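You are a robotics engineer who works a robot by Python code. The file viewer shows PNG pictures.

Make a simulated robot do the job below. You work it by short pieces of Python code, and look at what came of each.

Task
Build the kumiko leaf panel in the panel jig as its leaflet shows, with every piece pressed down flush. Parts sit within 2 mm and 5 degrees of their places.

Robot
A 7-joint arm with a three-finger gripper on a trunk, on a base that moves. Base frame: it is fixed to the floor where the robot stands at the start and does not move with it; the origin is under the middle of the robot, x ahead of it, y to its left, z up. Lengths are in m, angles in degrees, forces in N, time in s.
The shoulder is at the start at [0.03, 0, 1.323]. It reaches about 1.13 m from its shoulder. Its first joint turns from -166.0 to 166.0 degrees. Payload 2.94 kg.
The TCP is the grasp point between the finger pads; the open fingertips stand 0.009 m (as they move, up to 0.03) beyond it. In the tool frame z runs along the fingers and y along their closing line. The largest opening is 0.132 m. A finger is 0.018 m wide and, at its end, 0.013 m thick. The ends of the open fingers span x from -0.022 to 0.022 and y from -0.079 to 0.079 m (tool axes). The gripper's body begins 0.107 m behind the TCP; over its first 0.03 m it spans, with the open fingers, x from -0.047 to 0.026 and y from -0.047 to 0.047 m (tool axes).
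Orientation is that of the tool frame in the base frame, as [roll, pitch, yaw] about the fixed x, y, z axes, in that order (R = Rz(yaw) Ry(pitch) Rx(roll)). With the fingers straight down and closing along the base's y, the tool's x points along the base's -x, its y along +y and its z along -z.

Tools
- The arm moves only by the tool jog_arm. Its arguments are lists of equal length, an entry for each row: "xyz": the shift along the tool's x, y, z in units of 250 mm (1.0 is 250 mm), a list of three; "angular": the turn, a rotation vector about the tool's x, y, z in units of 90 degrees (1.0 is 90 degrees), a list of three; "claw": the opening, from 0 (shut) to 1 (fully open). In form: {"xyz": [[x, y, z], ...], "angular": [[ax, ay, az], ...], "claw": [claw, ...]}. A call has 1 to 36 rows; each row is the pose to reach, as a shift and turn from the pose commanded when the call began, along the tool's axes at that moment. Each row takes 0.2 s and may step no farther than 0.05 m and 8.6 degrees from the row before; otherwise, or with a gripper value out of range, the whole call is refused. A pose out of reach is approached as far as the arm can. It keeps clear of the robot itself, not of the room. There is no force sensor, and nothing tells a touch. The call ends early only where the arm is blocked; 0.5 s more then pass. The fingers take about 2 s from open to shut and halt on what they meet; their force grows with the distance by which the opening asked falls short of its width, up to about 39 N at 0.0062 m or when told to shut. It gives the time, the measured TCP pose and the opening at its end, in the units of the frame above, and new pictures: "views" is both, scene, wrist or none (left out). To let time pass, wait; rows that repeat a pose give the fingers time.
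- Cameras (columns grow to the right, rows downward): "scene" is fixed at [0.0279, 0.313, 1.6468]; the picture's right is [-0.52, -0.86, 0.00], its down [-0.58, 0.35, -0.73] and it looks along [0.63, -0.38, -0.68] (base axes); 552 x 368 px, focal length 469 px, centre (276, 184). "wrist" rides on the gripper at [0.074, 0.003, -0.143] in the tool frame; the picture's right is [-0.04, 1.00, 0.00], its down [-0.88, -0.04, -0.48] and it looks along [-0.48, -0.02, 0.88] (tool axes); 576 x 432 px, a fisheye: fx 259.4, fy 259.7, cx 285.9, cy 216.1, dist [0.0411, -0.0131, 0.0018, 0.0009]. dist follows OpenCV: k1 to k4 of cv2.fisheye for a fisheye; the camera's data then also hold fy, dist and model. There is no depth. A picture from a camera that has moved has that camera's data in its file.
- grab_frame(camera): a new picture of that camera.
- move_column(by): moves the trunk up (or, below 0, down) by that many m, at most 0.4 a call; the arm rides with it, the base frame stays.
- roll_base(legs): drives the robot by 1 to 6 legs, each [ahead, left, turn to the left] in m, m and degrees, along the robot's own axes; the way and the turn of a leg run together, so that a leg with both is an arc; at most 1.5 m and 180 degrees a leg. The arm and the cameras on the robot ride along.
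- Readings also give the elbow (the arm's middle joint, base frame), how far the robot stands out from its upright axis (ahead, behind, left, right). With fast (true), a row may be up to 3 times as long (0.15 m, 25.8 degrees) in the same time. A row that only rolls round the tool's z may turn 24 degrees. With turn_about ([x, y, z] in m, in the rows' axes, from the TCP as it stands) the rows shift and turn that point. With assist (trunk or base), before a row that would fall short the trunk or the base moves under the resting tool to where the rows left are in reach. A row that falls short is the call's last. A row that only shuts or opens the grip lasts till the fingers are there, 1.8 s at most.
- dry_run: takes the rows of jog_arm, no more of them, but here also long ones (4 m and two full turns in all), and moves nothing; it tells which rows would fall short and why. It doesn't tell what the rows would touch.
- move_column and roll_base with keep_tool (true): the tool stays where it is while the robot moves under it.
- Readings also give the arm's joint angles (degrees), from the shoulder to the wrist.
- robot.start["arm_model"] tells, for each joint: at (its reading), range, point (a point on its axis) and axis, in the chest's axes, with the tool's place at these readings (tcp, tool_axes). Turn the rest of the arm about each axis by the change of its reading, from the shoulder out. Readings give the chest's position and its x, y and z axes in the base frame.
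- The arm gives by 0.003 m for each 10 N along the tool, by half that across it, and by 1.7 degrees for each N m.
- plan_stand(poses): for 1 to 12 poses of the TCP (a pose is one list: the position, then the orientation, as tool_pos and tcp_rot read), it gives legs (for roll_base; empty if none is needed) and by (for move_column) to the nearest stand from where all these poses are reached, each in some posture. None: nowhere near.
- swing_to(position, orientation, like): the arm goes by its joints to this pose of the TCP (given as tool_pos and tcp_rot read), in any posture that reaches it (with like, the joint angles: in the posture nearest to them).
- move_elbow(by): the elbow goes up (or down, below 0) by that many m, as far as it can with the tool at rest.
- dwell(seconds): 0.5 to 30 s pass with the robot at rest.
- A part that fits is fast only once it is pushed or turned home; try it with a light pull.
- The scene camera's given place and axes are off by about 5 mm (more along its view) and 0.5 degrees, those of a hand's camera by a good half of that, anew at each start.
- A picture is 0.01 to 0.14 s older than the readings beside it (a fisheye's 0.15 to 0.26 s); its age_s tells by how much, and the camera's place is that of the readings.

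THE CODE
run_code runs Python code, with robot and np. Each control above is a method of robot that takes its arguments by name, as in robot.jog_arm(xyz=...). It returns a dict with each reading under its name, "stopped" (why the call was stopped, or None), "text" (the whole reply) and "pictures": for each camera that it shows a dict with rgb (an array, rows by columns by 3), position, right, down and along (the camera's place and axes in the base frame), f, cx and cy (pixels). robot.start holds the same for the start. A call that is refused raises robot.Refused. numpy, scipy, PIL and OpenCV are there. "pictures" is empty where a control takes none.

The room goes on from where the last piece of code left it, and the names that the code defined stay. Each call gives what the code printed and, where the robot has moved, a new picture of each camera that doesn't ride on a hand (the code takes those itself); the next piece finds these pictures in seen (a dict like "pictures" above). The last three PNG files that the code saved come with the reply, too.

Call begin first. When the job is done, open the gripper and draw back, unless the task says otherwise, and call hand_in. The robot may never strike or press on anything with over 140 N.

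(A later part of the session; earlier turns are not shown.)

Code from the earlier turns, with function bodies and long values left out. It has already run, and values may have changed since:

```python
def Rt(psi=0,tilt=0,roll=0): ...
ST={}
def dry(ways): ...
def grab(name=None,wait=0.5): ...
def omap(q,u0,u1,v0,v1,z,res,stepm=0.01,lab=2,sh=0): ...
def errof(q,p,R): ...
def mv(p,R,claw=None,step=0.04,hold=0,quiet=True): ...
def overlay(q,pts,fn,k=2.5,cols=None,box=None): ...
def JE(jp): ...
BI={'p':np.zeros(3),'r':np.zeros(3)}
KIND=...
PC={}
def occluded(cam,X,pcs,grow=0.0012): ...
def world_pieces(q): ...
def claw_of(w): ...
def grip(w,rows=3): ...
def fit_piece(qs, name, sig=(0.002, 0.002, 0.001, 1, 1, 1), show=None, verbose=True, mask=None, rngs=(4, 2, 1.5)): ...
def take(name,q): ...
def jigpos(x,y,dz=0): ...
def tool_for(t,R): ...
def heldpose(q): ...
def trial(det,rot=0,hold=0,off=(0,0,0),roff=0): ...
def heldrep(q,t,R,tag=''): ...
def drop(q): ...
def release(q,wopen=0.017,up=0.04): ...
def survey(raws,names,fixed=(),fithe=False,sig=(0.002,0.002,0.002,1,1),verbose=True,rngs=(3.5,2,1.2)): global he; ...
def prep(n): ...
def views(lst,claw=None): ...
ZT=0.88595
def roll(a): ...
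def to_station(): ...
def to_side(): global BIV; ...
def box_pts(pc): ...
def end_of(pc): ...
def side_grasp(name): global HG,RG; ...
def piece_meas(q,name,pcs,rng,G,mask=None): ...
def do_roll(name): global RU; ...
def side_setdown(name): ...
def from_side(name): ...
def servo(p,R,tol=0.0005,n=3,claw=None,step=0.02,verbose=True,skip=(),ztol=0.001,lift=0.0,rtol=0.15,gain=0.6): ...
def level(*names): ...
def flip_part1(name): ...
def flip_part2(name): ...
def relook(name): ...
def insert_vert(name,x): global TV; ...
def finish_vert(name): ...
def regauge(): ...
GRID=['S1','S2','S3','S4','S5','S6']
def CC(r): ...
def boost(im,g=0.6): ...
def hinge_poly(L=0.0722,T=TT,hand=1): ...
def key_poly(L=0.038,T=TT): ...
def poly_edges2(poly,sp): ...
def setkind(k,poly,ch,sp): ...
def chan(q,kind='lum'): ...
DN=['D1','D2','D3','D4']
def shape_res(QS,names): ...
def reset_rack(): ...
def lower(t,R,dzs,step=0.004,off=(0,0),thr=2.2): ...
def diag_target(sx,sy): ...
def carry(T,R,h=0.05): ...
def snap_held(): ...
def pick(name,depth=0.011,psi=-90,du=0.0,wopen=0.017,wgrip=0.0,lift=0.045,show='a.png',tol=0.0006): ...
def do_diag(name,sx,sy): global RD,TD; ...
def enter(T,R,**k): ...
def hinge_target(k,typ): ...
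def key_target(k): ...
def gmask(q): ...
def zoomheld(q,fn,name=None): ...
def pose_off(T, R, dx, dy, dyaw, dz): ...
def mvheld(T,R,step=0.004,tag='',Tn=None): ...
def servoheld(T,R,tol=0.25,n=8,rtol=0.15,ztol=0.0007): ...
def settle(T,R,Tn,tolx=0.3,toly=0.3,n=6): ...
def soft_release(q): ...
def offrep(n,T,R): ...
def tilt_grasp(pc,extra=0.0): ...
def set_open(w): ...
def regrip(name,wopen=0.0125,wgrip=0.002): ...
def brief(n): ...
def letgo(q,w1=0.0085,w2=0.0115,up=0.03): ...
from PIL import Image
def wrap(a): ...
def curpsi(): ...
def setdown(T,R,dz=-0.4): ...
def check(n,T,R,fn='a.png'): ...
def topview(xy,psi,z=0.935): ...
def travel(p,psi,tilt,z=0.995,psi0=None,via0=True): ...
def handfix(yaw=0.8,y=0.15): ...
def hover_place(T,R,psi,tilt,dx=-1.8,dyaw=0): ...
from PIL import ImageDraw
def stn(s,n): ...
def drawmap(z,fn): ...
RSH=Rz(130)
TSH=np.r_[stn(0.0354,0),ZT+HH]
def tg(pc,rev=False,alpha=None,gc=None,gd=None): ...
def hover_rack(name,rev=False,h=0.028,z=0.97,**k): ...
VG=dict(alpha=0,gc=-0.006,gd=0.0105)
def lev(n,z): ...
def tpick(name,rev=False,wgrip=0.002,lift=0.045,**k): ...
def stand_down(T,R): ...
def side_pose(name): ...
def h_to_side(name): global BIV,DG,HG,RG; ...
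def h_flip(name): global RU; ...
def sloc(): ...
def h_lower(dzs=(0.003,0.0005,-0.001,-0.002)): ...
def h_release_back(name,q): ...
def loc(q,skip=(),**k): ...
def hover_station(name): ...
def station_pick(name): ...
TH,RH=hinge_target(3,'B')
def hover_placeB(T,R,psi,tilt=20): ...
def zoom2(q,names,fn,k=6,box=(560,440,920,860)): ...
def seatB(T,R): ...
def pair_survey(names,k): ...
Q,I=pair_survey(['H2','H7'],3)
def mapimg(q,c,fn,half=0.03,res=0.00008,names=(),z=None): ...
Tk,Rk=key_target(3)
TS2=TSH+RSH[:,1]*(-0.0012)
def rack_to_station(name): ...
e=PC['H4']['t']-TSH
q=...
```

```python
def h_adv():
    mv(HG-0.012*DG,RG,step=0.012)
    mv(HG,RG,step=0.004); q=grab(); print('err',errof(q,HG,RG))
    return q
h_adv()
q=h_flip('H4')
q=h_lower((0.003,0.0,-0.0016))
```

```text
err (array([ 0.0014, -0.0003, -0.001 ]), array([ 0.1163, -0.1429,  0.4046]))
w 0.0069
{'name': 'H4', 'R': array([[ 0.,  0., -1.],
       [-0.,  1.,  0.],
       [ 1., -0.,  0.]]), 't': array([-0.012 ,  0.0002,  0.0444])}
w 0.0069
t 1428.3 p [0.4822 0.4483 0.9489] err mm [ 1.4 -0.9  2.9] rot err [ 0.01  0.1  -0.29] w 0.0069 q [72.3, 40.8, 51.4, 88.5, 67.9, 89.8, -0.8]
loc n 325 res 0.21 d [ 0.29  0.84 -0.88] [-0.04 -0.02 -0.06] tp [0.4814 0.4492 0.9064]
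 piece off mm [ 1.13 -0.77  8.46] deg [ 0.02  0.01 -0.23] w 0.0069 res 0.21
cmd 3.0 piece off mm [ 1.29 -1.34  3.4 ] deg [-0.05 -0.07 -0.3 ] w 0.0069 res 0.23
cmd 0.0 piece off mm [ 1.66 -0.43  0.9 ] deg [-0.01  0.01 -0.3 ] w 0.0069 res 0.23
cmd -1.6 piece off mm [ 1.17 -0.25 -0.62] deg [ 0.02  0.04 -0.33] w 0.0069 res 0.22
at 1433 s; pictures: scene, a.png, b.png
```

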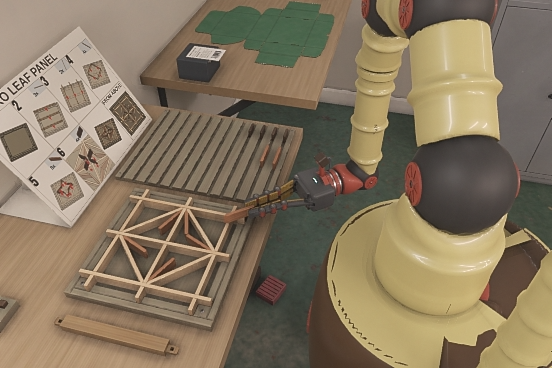

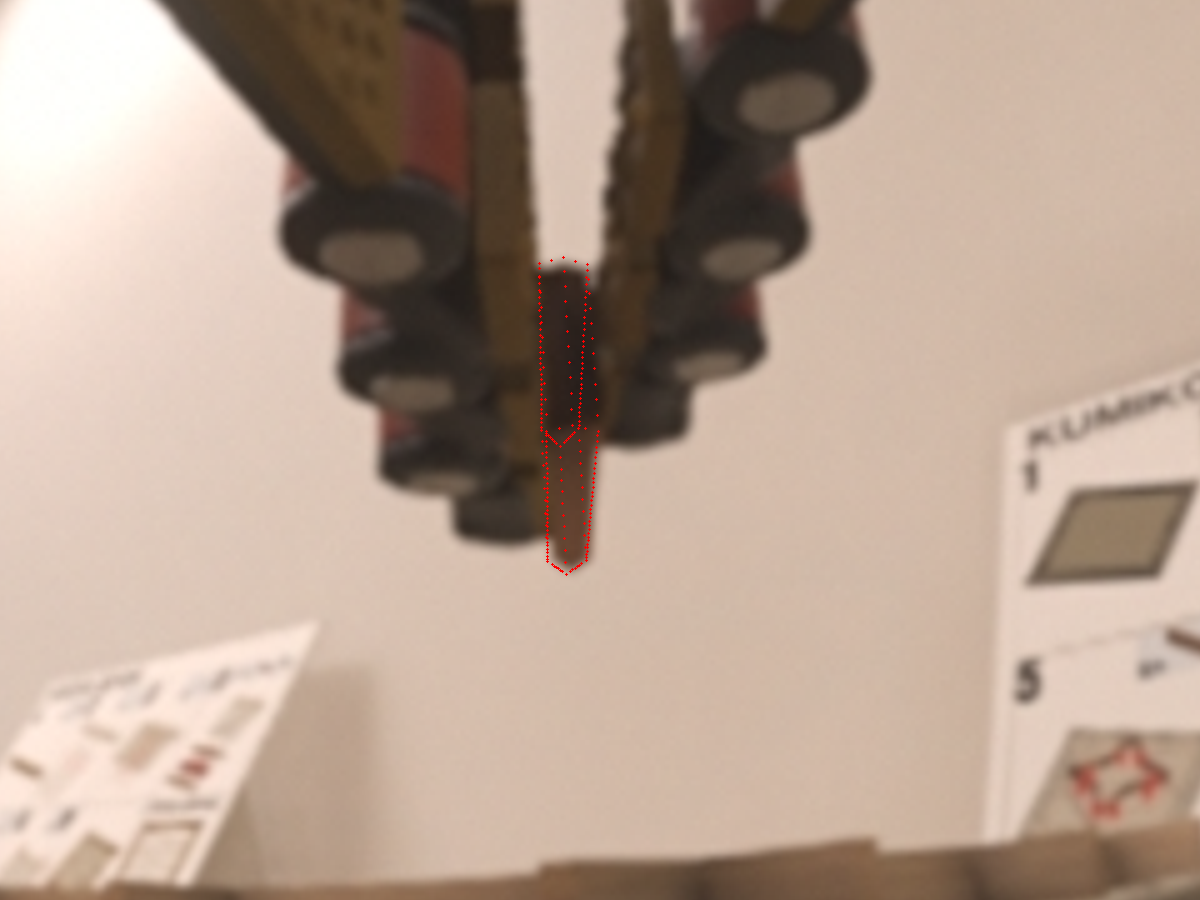

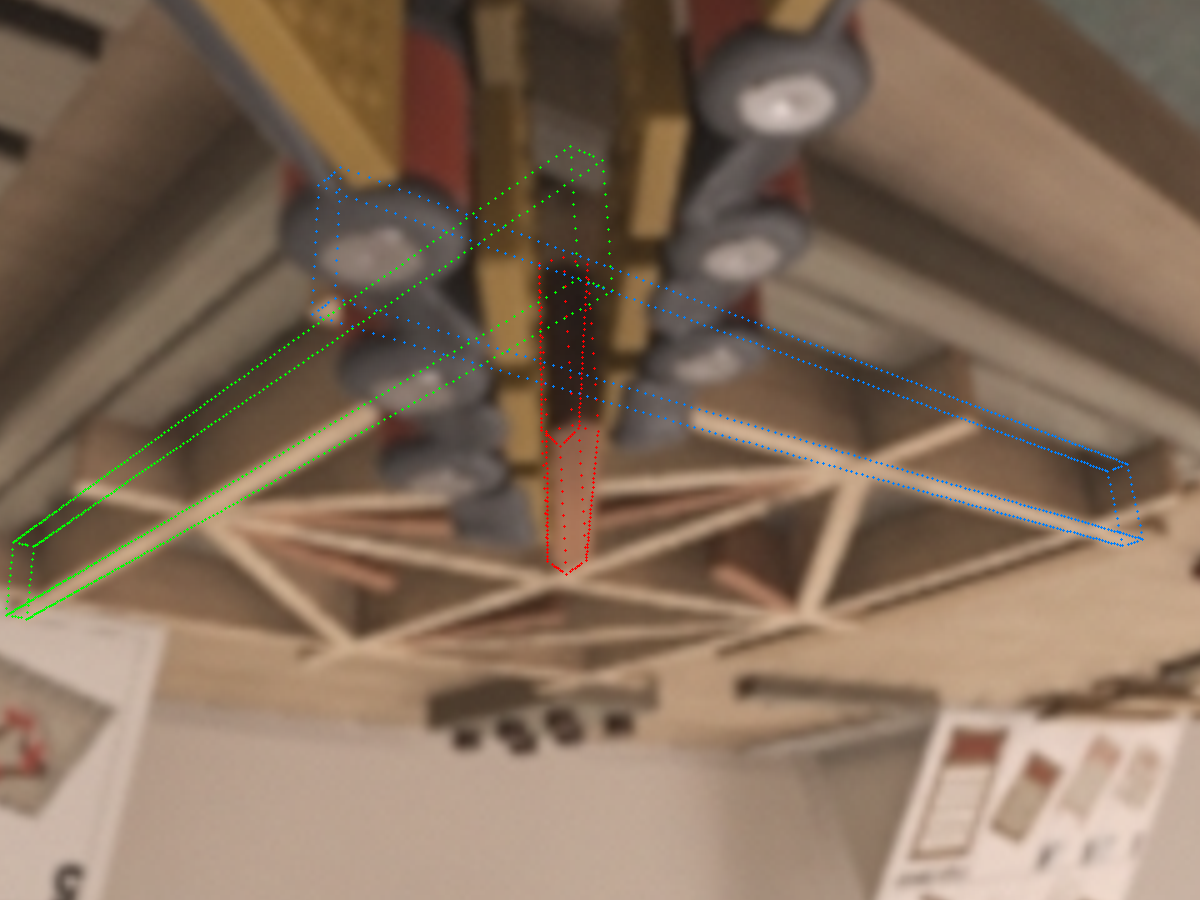

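```python
q=h_lower((-0.0026,))
e,er=heldrep(q,TSH,RSH)
q=h_release_back('H4',q)
```

```text
cmd -2.6 piece off mm [ 0.98 -0.69 -1.19] deg [-0.02 -0.25 -0.34] w 0.0069 res 0.23
 piece off mm [ 0.98 -0.69 -1.19] deg [-0.02 -0.25 -0.34] w 0.0069 res 0.23
w 0.0231
loc n 362 res 0.32 d [-0.36  1.01  0.35] [-0.01  0.03 -0.05] tp [0.4593 0.4774 0.9592]
fit H4 n 51 res 0.30 d [-0.48  1.17 -0.01] [-0.    0.    0.37] sd [0.29 0.07 0.2 ] [0.1  0.1  0.21] t [0.4525 0.4822 0.9099]
   H4 off mm [ 0.51  0.49 -0.01] deg [-0.    0.    0.04]
t 1448.8 p [0.4596 0.4776 0.9607] err mm [ 2.4 -1.4  2.3] rot err [ 0.08  0.06 -0.19] w 0.016 q [28.6, 13.3, 27.7, 119.7, 0.5, 19.1, 111.0]
at 1449 s; pictures: scene, b.png, a.png
```

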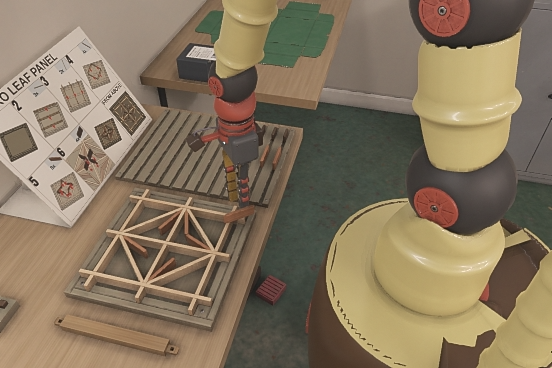

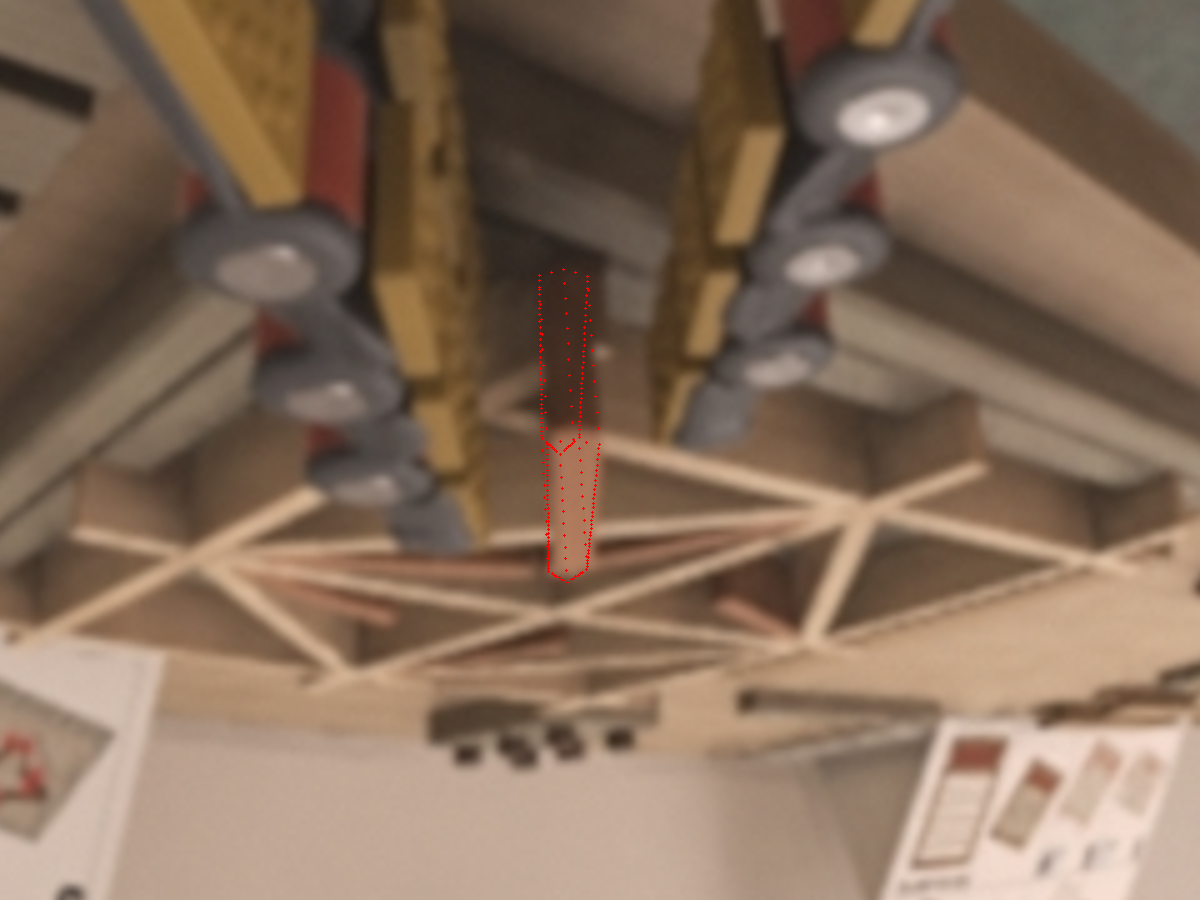

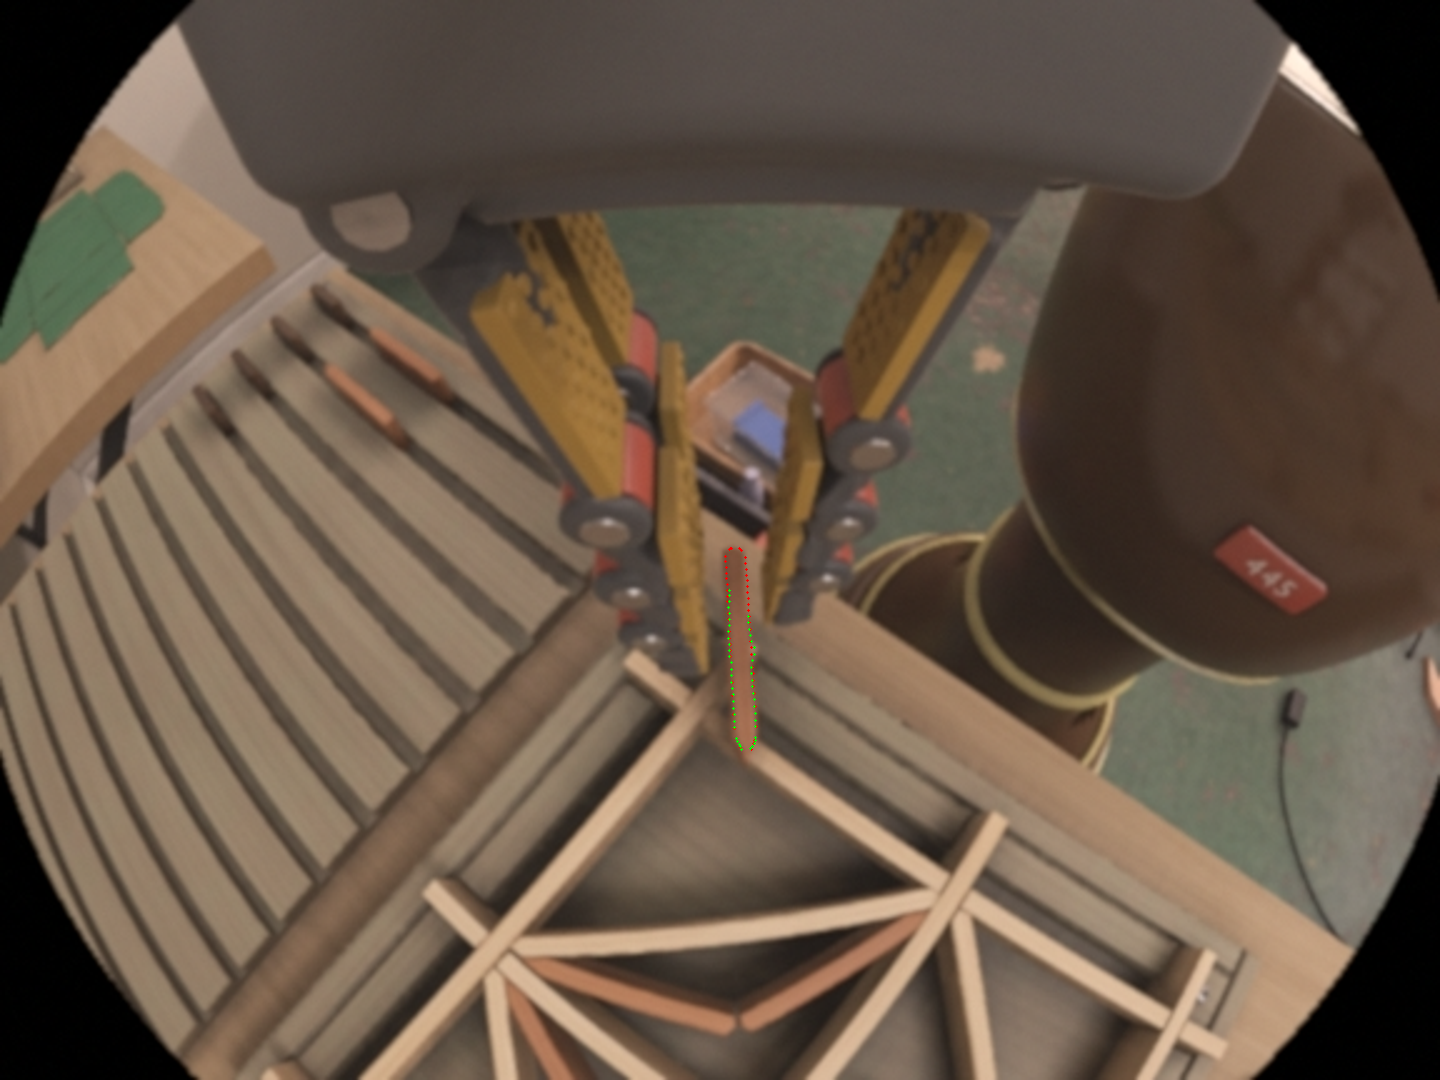

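```python
q=hover_station('H4')
q=station_pick('H4')
handfix(0.2,0)
for k,psi in ((1,110),(0,20),(2,-160)):
    T_,R_=hinge_target(k,'B'); Ta,Ra=pose_off(T_,R_,-1.8,-0.2,-3,0)
    p,Rg=tool_for(Ta,Ra); p2,Rg2=tool_for(T_,R_)
    a=ST['p']
    ways=[([a[0],a[1],1.0],ST['R'])]+[([a[0]+(p[0]-a[0])*f,a[1]+(p[1]-a[1])*f,1.0],Rt(40+(psi-40)*f,0)) for f in (0.25,0.5,0.75)]+[([p[0],p[1],1.0],Rg),(p+[0,0,0.02],Rg),(p2,Rg2)]
    print(k); dry(ways)
```

```text
joints [44.6, -2.5, 47.0, 112.1, 44.9, 29.1, -125.2]
  servo 0 [-0.21 -1.32 -0.5 ] [ 0.12 -0.22  0.17] n 212 res 0.25 yawbias 0.09
  servo 1 [ 0.76 -0.26  0.43] [ 0.1  -0.19  0.17] n 212 res 0.27 yawbias 0.09
loc n 211 res 0.28 d [1.04 0.37 0.2 ] [-0.02 -0.    0.06] tp [0.4713 0.4593 0.9532]
fit H4 n 61 res 0.30 d [-0.9   0.77 -0.11] [-0.    0.01 -0.07] sd [0.39 0.05 0.19] [0.1  0.1  0.16] t [0.4525 0.481  0.9098]
above (array([ 0.0005, -0.0002,  0.0001]), array([ 0.1166, -0.2202,  0.1368])) 0.016
at (array([-0.0006,  0.0006, -0.0003]), array([ 0.0947, -0.19  ,  0.2003])) n 183
closed (array([-0.0009, -0.0006,  0.0004]), array([ 0.2022, -0.2877,  0.0975])) n 66 w 0.0069
HELD pre [-0.0218  0.0002  0.0313]
HELD post [-0.0213  0.0002  0.0304]
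w 0.0069 0.0069
1
every row is in reach
0
every row is in reach
2
would fall short: row 5, 6, 7 (row 5: joint 7 at its end (1 is at the shoulder); short by 0.005 m and 36.0 degrees; another posture of the arm reaches the last pose; with assist the robot looks for a place from which the rows are in reach)
at 1473 s; pictures: scene, a.png, b.png
```

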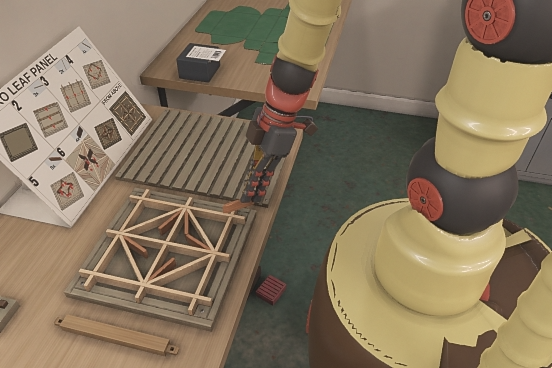

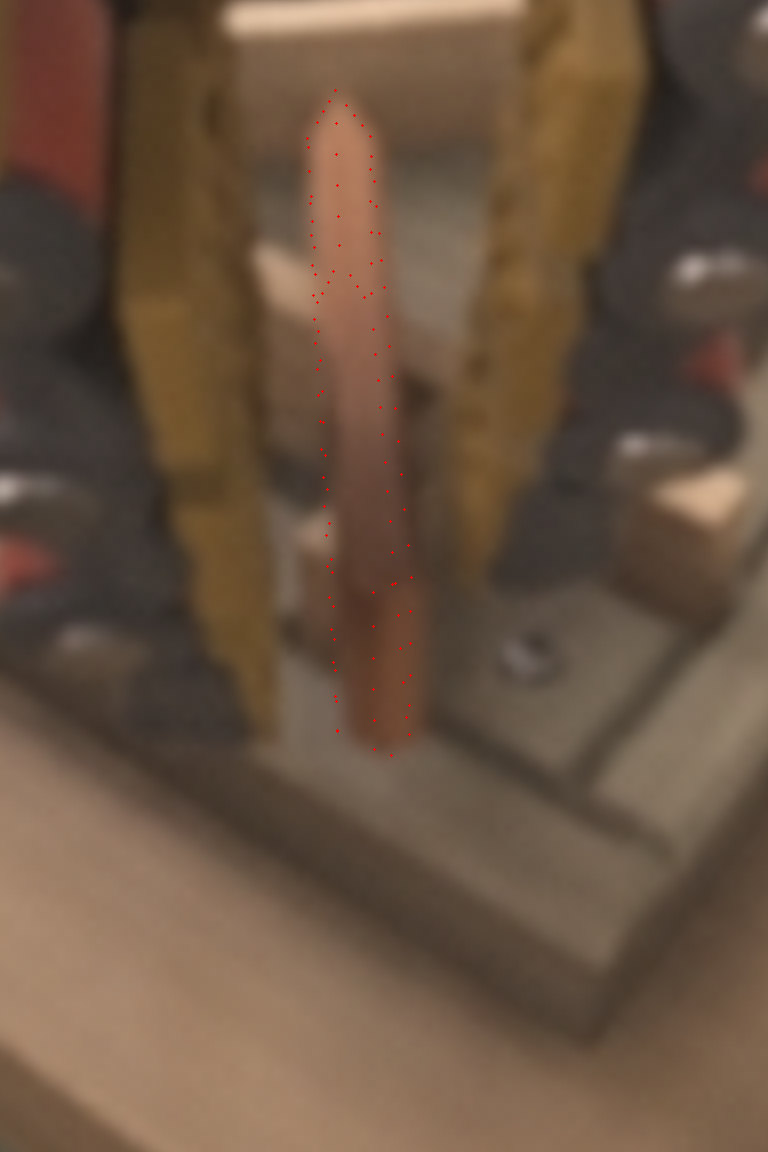

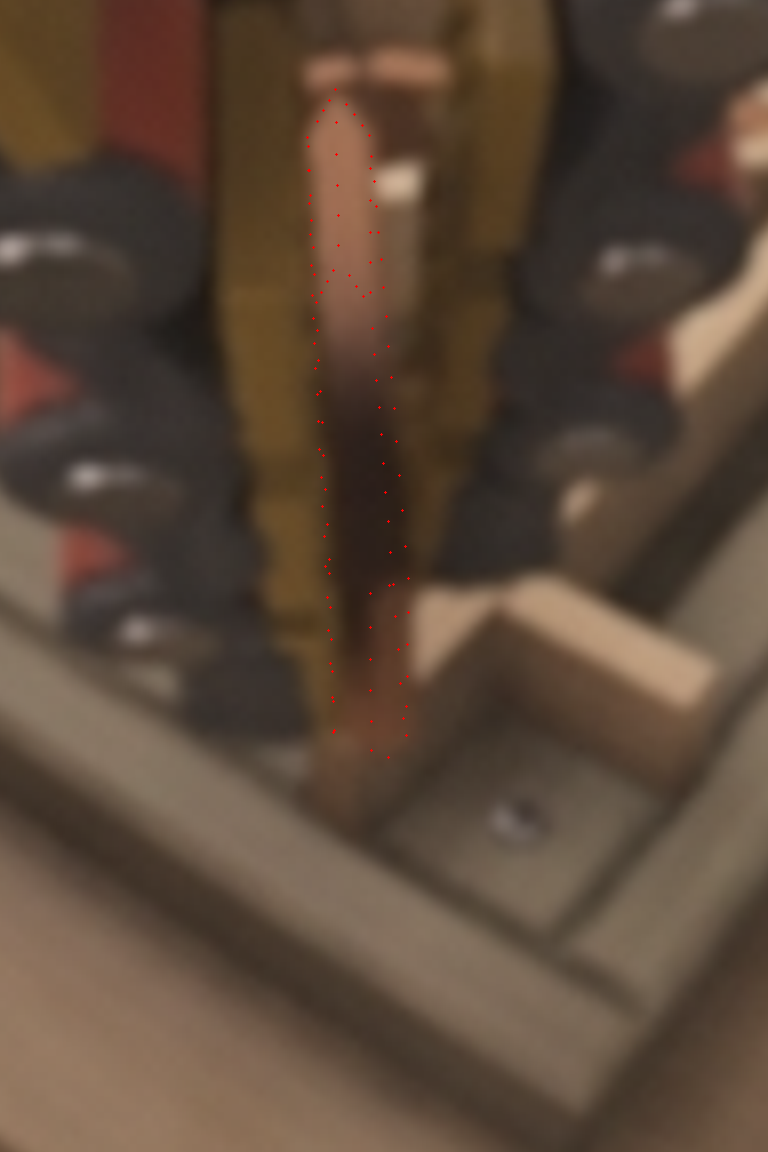

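```python
TH,RH=hinge_target(1,'B')
Ta,Ra,q=hover_placeB(TH,RH,109)
r=enter(Ta,Ra,tol=0.4,off=(0,0),ytol=0.25)
print(r[0])
q=loc(grab()); heldrep(q,TH,RH)
zoom2(q,['H4','H3'],'a.png')
```

```text
joints [14.8, 21.7, 29.1, 93.1, 22.7, 49.4, -140.5]
 piece off mm [-2.56  1.19 33.83] deg [ 0.2  -0.34 -3.03] w 0.0069 res 0.26
t 1482.6 p [0.3178 0.6362 0.9407] err mm [1.5 0.3 0.5] rot err [-0.27  0.19 -0.25] w 0.0069 q [14.5, 26.8, 31.5, 90.6, 23.9, 45.1, -142.7]
try 0 hover piece off mm [ 0.29  0.16 25.34] deg [ 0.23 -0.35 -0.02] w 0.0069 res 0.27
dz 21.5 piece off mm [-0.06  0.1  21.78] deg [ 0.26 -0.34 -0.02] w 0.0069 res 0.27
dz 18.5 piece off mm [ 0.16  0.24 18.9 ] deg [ 0.24 -0.37 -0.02] w 0.0069 res 0.28
True
 piece off mm [-1.58  1.82 18.87] deg [ 0.23 -0.38 -3.02] w 0.0069 res 0.28
at 1487 s; pictures: scene, a.png
```

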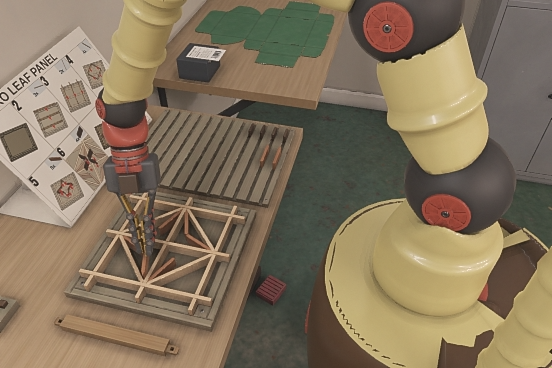

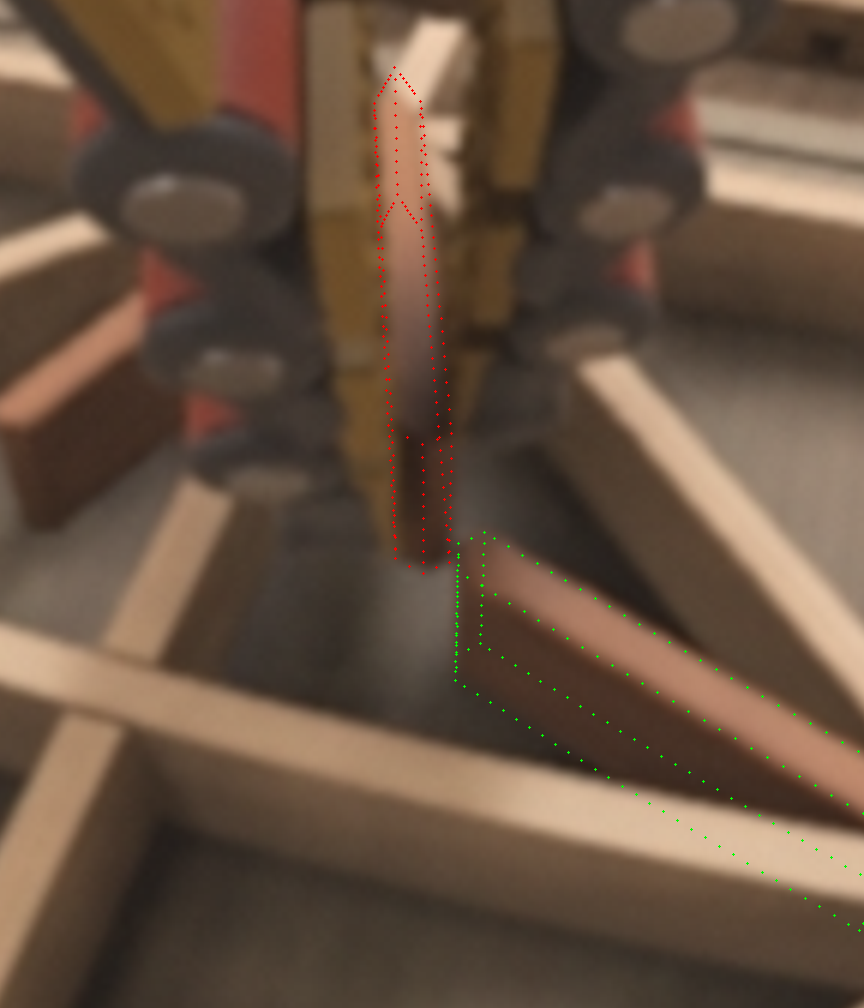

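```python
def seatB(T,R):
    for dx,dyaw,dz in ((-0.5,-1.6,14),(-0.1,-1.2,8),(0.0,-1.0,3)):
        q,e,er=mvheld(*pose_off(T,R,dx,0,dyaw,dz),Tn=(T,R))
        if e[2]>dz+2: raise RuntimeError('blocked?')
    q=settle(*pose_off(T,R,0.4,0,0.0,1.3),(T,R),tolx=0.45,toly=0.35,n=4)
    q=loc(grab()); e,er=heldrep(q,T,R)
    return q,e
def finishB(name,A,k):
    q=setdown(TH,RH)
    n=letgo(q)
    set_open(0.017)
    Q,I=pair_survey([name,A],k)
    offrep(A,*hinge_target(k,'A')); offrep(name,*hinge_target(k,'B'))
    Tk,Rk=key_target(k)
    mapimg(Q[0],I+Rk[:,0]*0.008,'a.png',half=0.04,res=0.0001,names=[name,A,{'kind':'key','t':Tk,'R':Rk}])
    return Q
q,e=seatB(TH,RH)
zoom2(q,['H4','H3'],'b.png')
if abs(e[0]-0.3)<0.9 and abs(e[1])<0.7: Q=finishB('H4','H3',1)
```

```text
piece off mm [-0.56  1.05 14.08] deg [ 0.06 -0.33 -1.74] w 0.0069 res 0.28
 piece off mm [0.   0.82 7.7 ] deg [ 0.18 -0.35 -1.26] w 0.0069 res 0.29
 piece off mm [-0.28  0.6   2.68] deg [ 0.12 -0.31 -1.25] w 0.0069 res 0.29
settle piece off mm [ 0.19 -0.16  1.62] deg [ 0.15 -0.56  0.2 ] w 0.0069 res 0.31
 piece off mm [ 0.19 -0.14  1.63] deg [ 0.16 -0.58  0.2 ] w 0.0069 res 0.31
down piece off mm [ 0.34 -0.08 -0.15] deg [ 0.16 -0.59  0.25] w 0.0069 res 0.30
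w 0.0083 tool [0.3134 0.6373 0.9066]
w 0.0109 tool [0.3137 0.6374 0.906 ]
   H3 off mm [ 0.56  0.54 -0.31] deg [ 0.   -0.01 -0.5 ]
   H4 off mm [ 0.15  0.03 -0.03] deg [ 0.   -0.    0.09]
at 1506 s; pictures: scene, b.png, a.png
```

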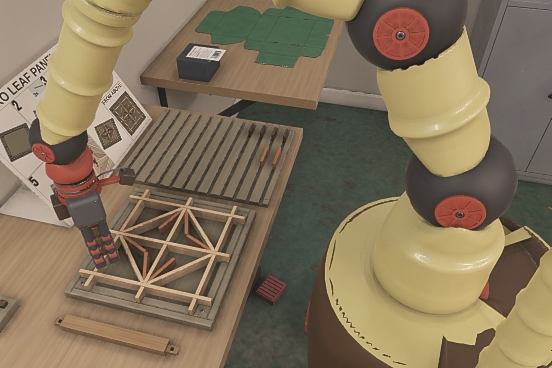

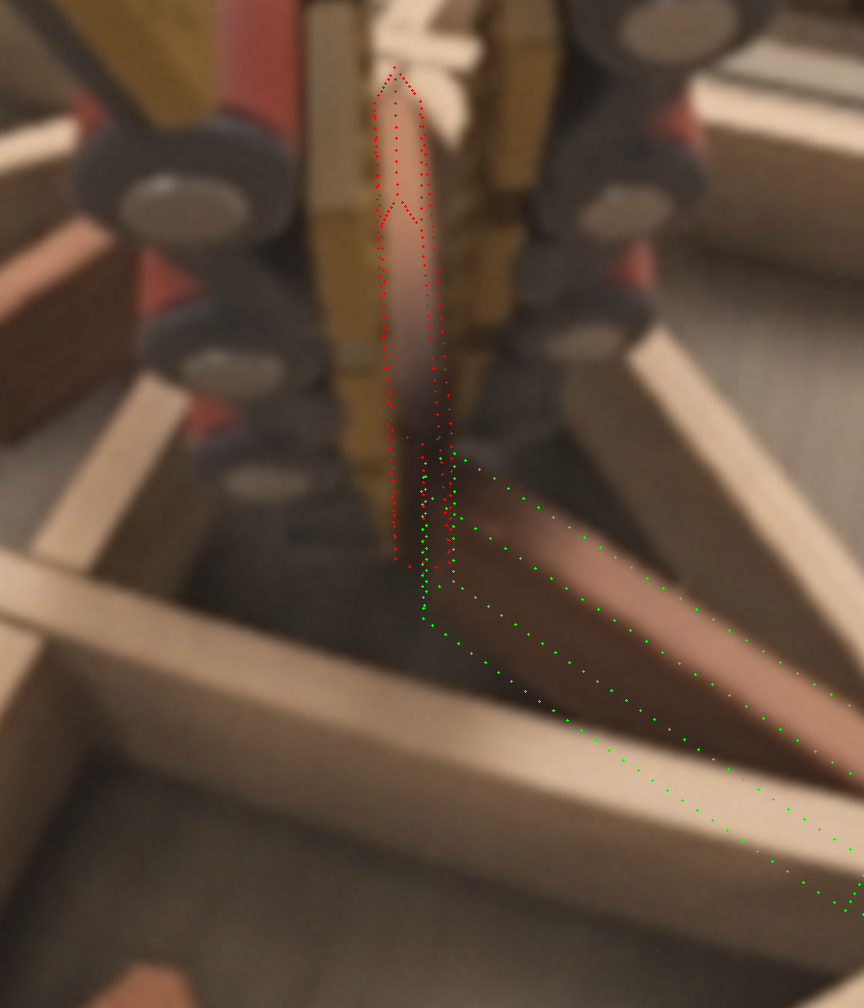

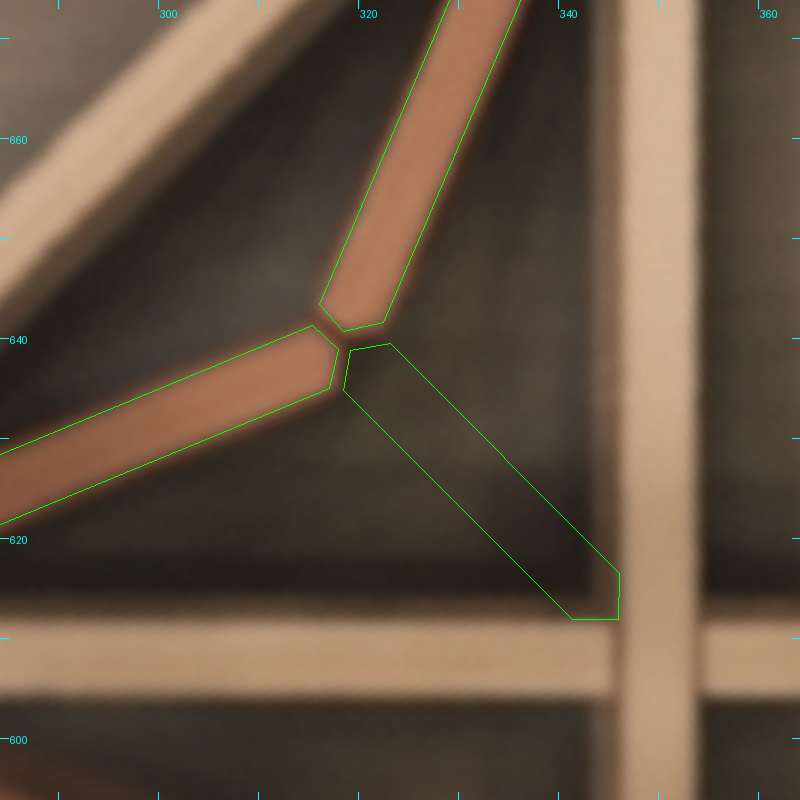

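```python
q=rack_to_station('H6')
e=PC['H6']['t']-TSH
if np.linalg.norm(e)<0.003: q=h_to_side('H6')
```

```text
joints [48.8, 21.3, 31.2, 92.4, 0.1, 35.0, -138.9]
  servo 0 [-0.86  1.09  0.72] [ 0.06 -0.03 -0.16] n 290 res 0.35 yawbias 0.35
  servo 1 [-0.86  0.22  0.62] [ 0.13 -0.21 -0.16] n 285 res 0.36 yawbias 0.35
above (array([-0.0002, -0.0002,  0.0003]), array([ 0.1802, -0.0207, -0.1641])) 0.0163
at (array([-0.0003,  0.0001,  0.0005]), array([ 0.1016, -0.0582, -0.2197])) n 285
closed (array([-0.0007,  0.0003,  0.0005]), array([ 0.1457, -0.1132, -0.1837])) n 212 w 0.0067
HELD pre [0.0058 0.0002 0.0163]
HELD post [0.0054 0.0002 0.0163]
w 0.0067 0.0067
joints [28.1, 4.5, 38.6, 112.9, 0.0, 23.8, 111.7]
dz 2 piece off mm [0.61 0.12 2.89] deg [ 0.05 -0.01  0.2 ] w 0.0067 res 0.33
down piece off mm [ 0.61  0.32 -0.3 ] deg [-0.01 -0.    0.17] w 0.0067 res 0.34
w 0.0082
loc n 368 res 0.30 d [-0.25  0.35  0.53] [-0.    0.01  0.05] tp [0.4572 0.4792 0.9554]
fit H6 n 47 res 0.23 d [ 0.18  0.35 -0.01] [-0.    0.   -0.39] sd [0.28 0.06 0.2 ] [0.1  0.1  0.19] t [0.4531 0.4831 0.9099]
   H6 off mm [ 0.78  0.68 -0.01] deg [-0.    0.   -0.22]
joints [30.3, 2.8, 37.8, 113.5, 0.4, 26.0, -70.7]
t 1554.6 p [0.5079 0.4177 0.9786] err mm [ 1.8 -1.   2.6] rot err [-0.06 -0.08 -0.13] w 0.0227 q [77.3, 27.0, 66.3, 78.4, 63.0, 93.6, -172.9]
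t 1556.8 p [0.5068 0.4181 0.8969] err mm [ 0.6 -0.6  0.9] rot err [ 0.    0.   -0.03] w 0.0227 q [77.2, 36.7, 72.9, 63.3, 62.8, 93.3, -173.9]
err (array([ 0.0003,  0.001 , -0.0007]), array([-0.0348, -0.0263, -0.3065]))
at 1557 s; pictures: scene, a.png, b.png
```

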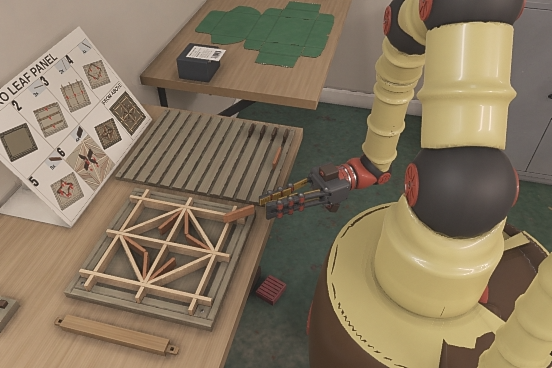

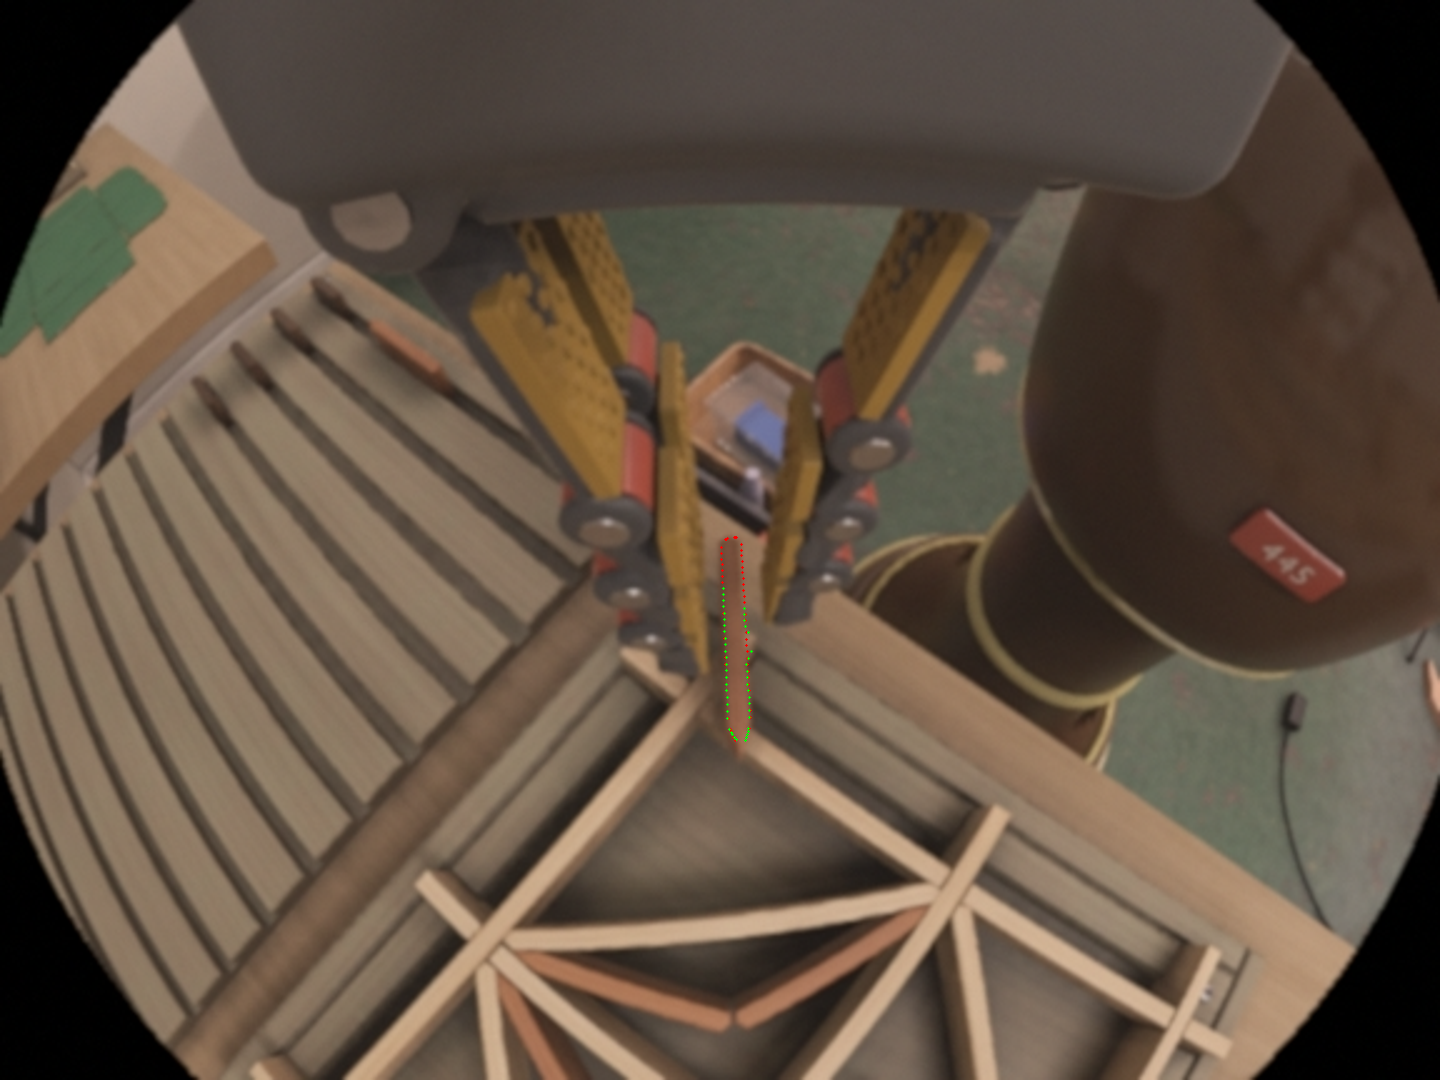

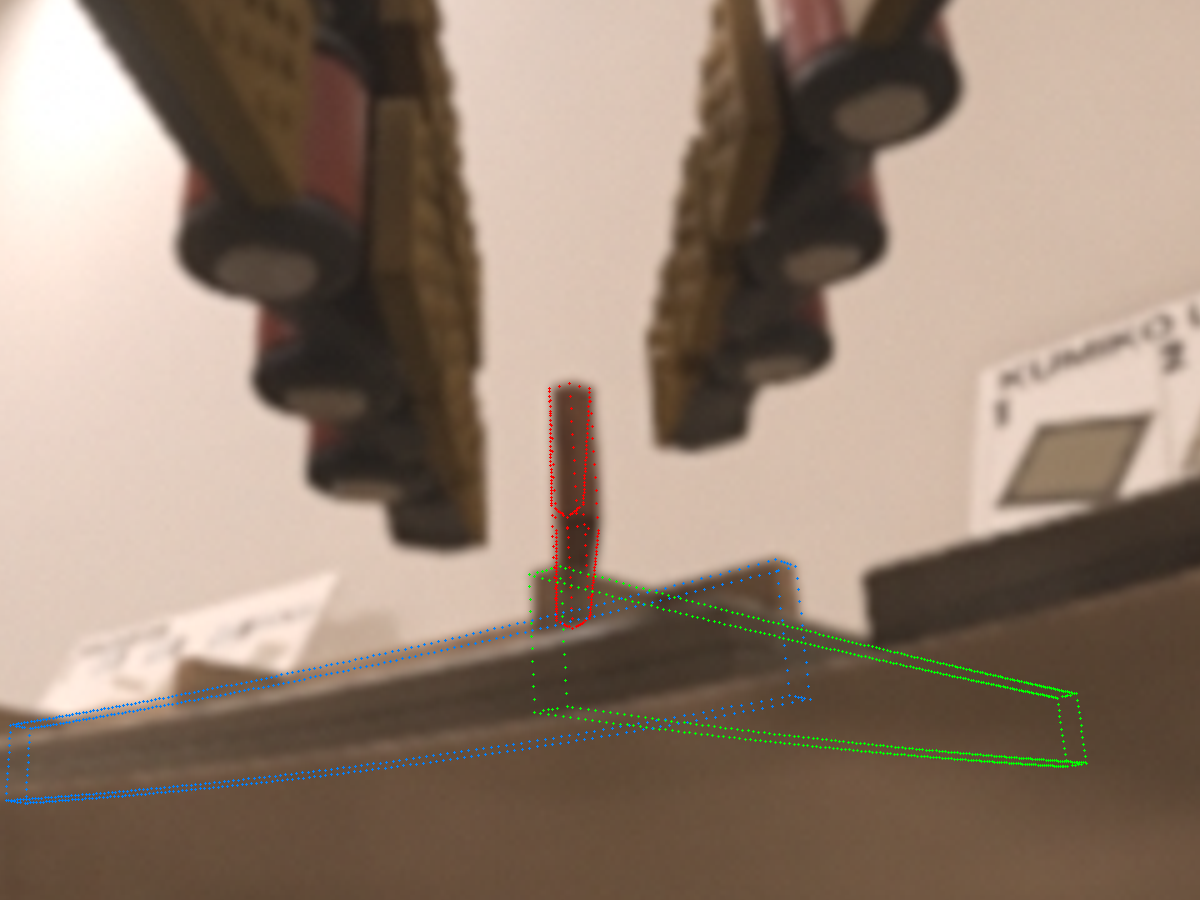

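```python
def h_lower_fb():
    q=h_lower((0.003,0.0,-0.0014))
    dz=-0.0014
    for i in range(3):
        e,er=heldrep(q,TSH,RSH)
        if e[2]<-0.85 or er[1]<-0.2: break
        dz-=0.001
        q=h_lower((dz,))
    return q
h_adv()
q=h_flip('H6')
q=h_lower_fb()
q=h_release_back('H6',q)
```

```text
err (array([-0.0011,  0.0008, -0.0018]), array([-0.0051, -0.0066, -0.2232]))
w 0.0071
{'name': 'H6', 'R': array([[ 0.,  0., -1.],
       [-0.,  1.,  0.],
       [ 1., -0.,  0.]]), 't': array([-0.012 ,  0.0002,  0.0444])}
w 0.0071
t 1572.4 p [0.4815 0.4489 0.9474] err mm [ 1.  -0.6  1.4] rot err [ 0.    0.   -0.23] w 0.0071 q [72.2, 40.5, 50.4, 89.8, 67.9, 89.8, -0.9]
loc n 340 res 0.23 d [ 0.66  0.57 -0.08] [ 0.01 -0.03 -0.05] tp [0.4804 0.4502 0.9055]
 piece off mm [ 2.5  -0.6   7.62] deg [ 0.1  -0.03 -0.17] w 0.0071 res 0.23
cmd 3.0 piece off mm [ 1.55 -0.63  2.99] deg [ 0.13  0.03 -0.18] w 0.0071 res 0.22
cmd 0.0 piece off mm [ 2.41 -0.29 -0.64] deg [ 0.1  -0.05 -0.12] w 0.0071 res 0.22
cmd -1.4 piece off mm [ 1.88 -0.2  -1.  ] deg [ 0.12 -0.05 -0.15] w 0.0071 res 0.22
 piece off mm [ 1.88 -0.2  -1.  ] deg [ 0.12 -0.05 -0.15] w 0.0071 res 0.22
w 0.0228
loc n 369 res 0.30 d [-0.11 -0.12 -0.82] [-0.03 -0.02 -0.06] tp [0.4579 0.4776 0.9607]
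fit H6 n 52 res 0.33 d [ 0.05  1.02 -0.  ] [-0.    0.    0.56] sd [0.38 0.06 0.2 ] [0.1  0.1  0.22] t [0.4514 0.4831 0.9099]
   H6 off mm [ 1.93  0.82 -0.  ] deg [-0.    0.    0.41]
t 1592.0 p [0.4583 0.4774 0.9606] err mm [ 1.7 -1.4  1.2] rot err [-0.21  0.09 -0.15] w 0.0161 q [28.3, 12.0, 27.3, 119.9, 0.2, 20.7, 111.3]
at 1592 s; pictures: scene, b.png, a.png
```

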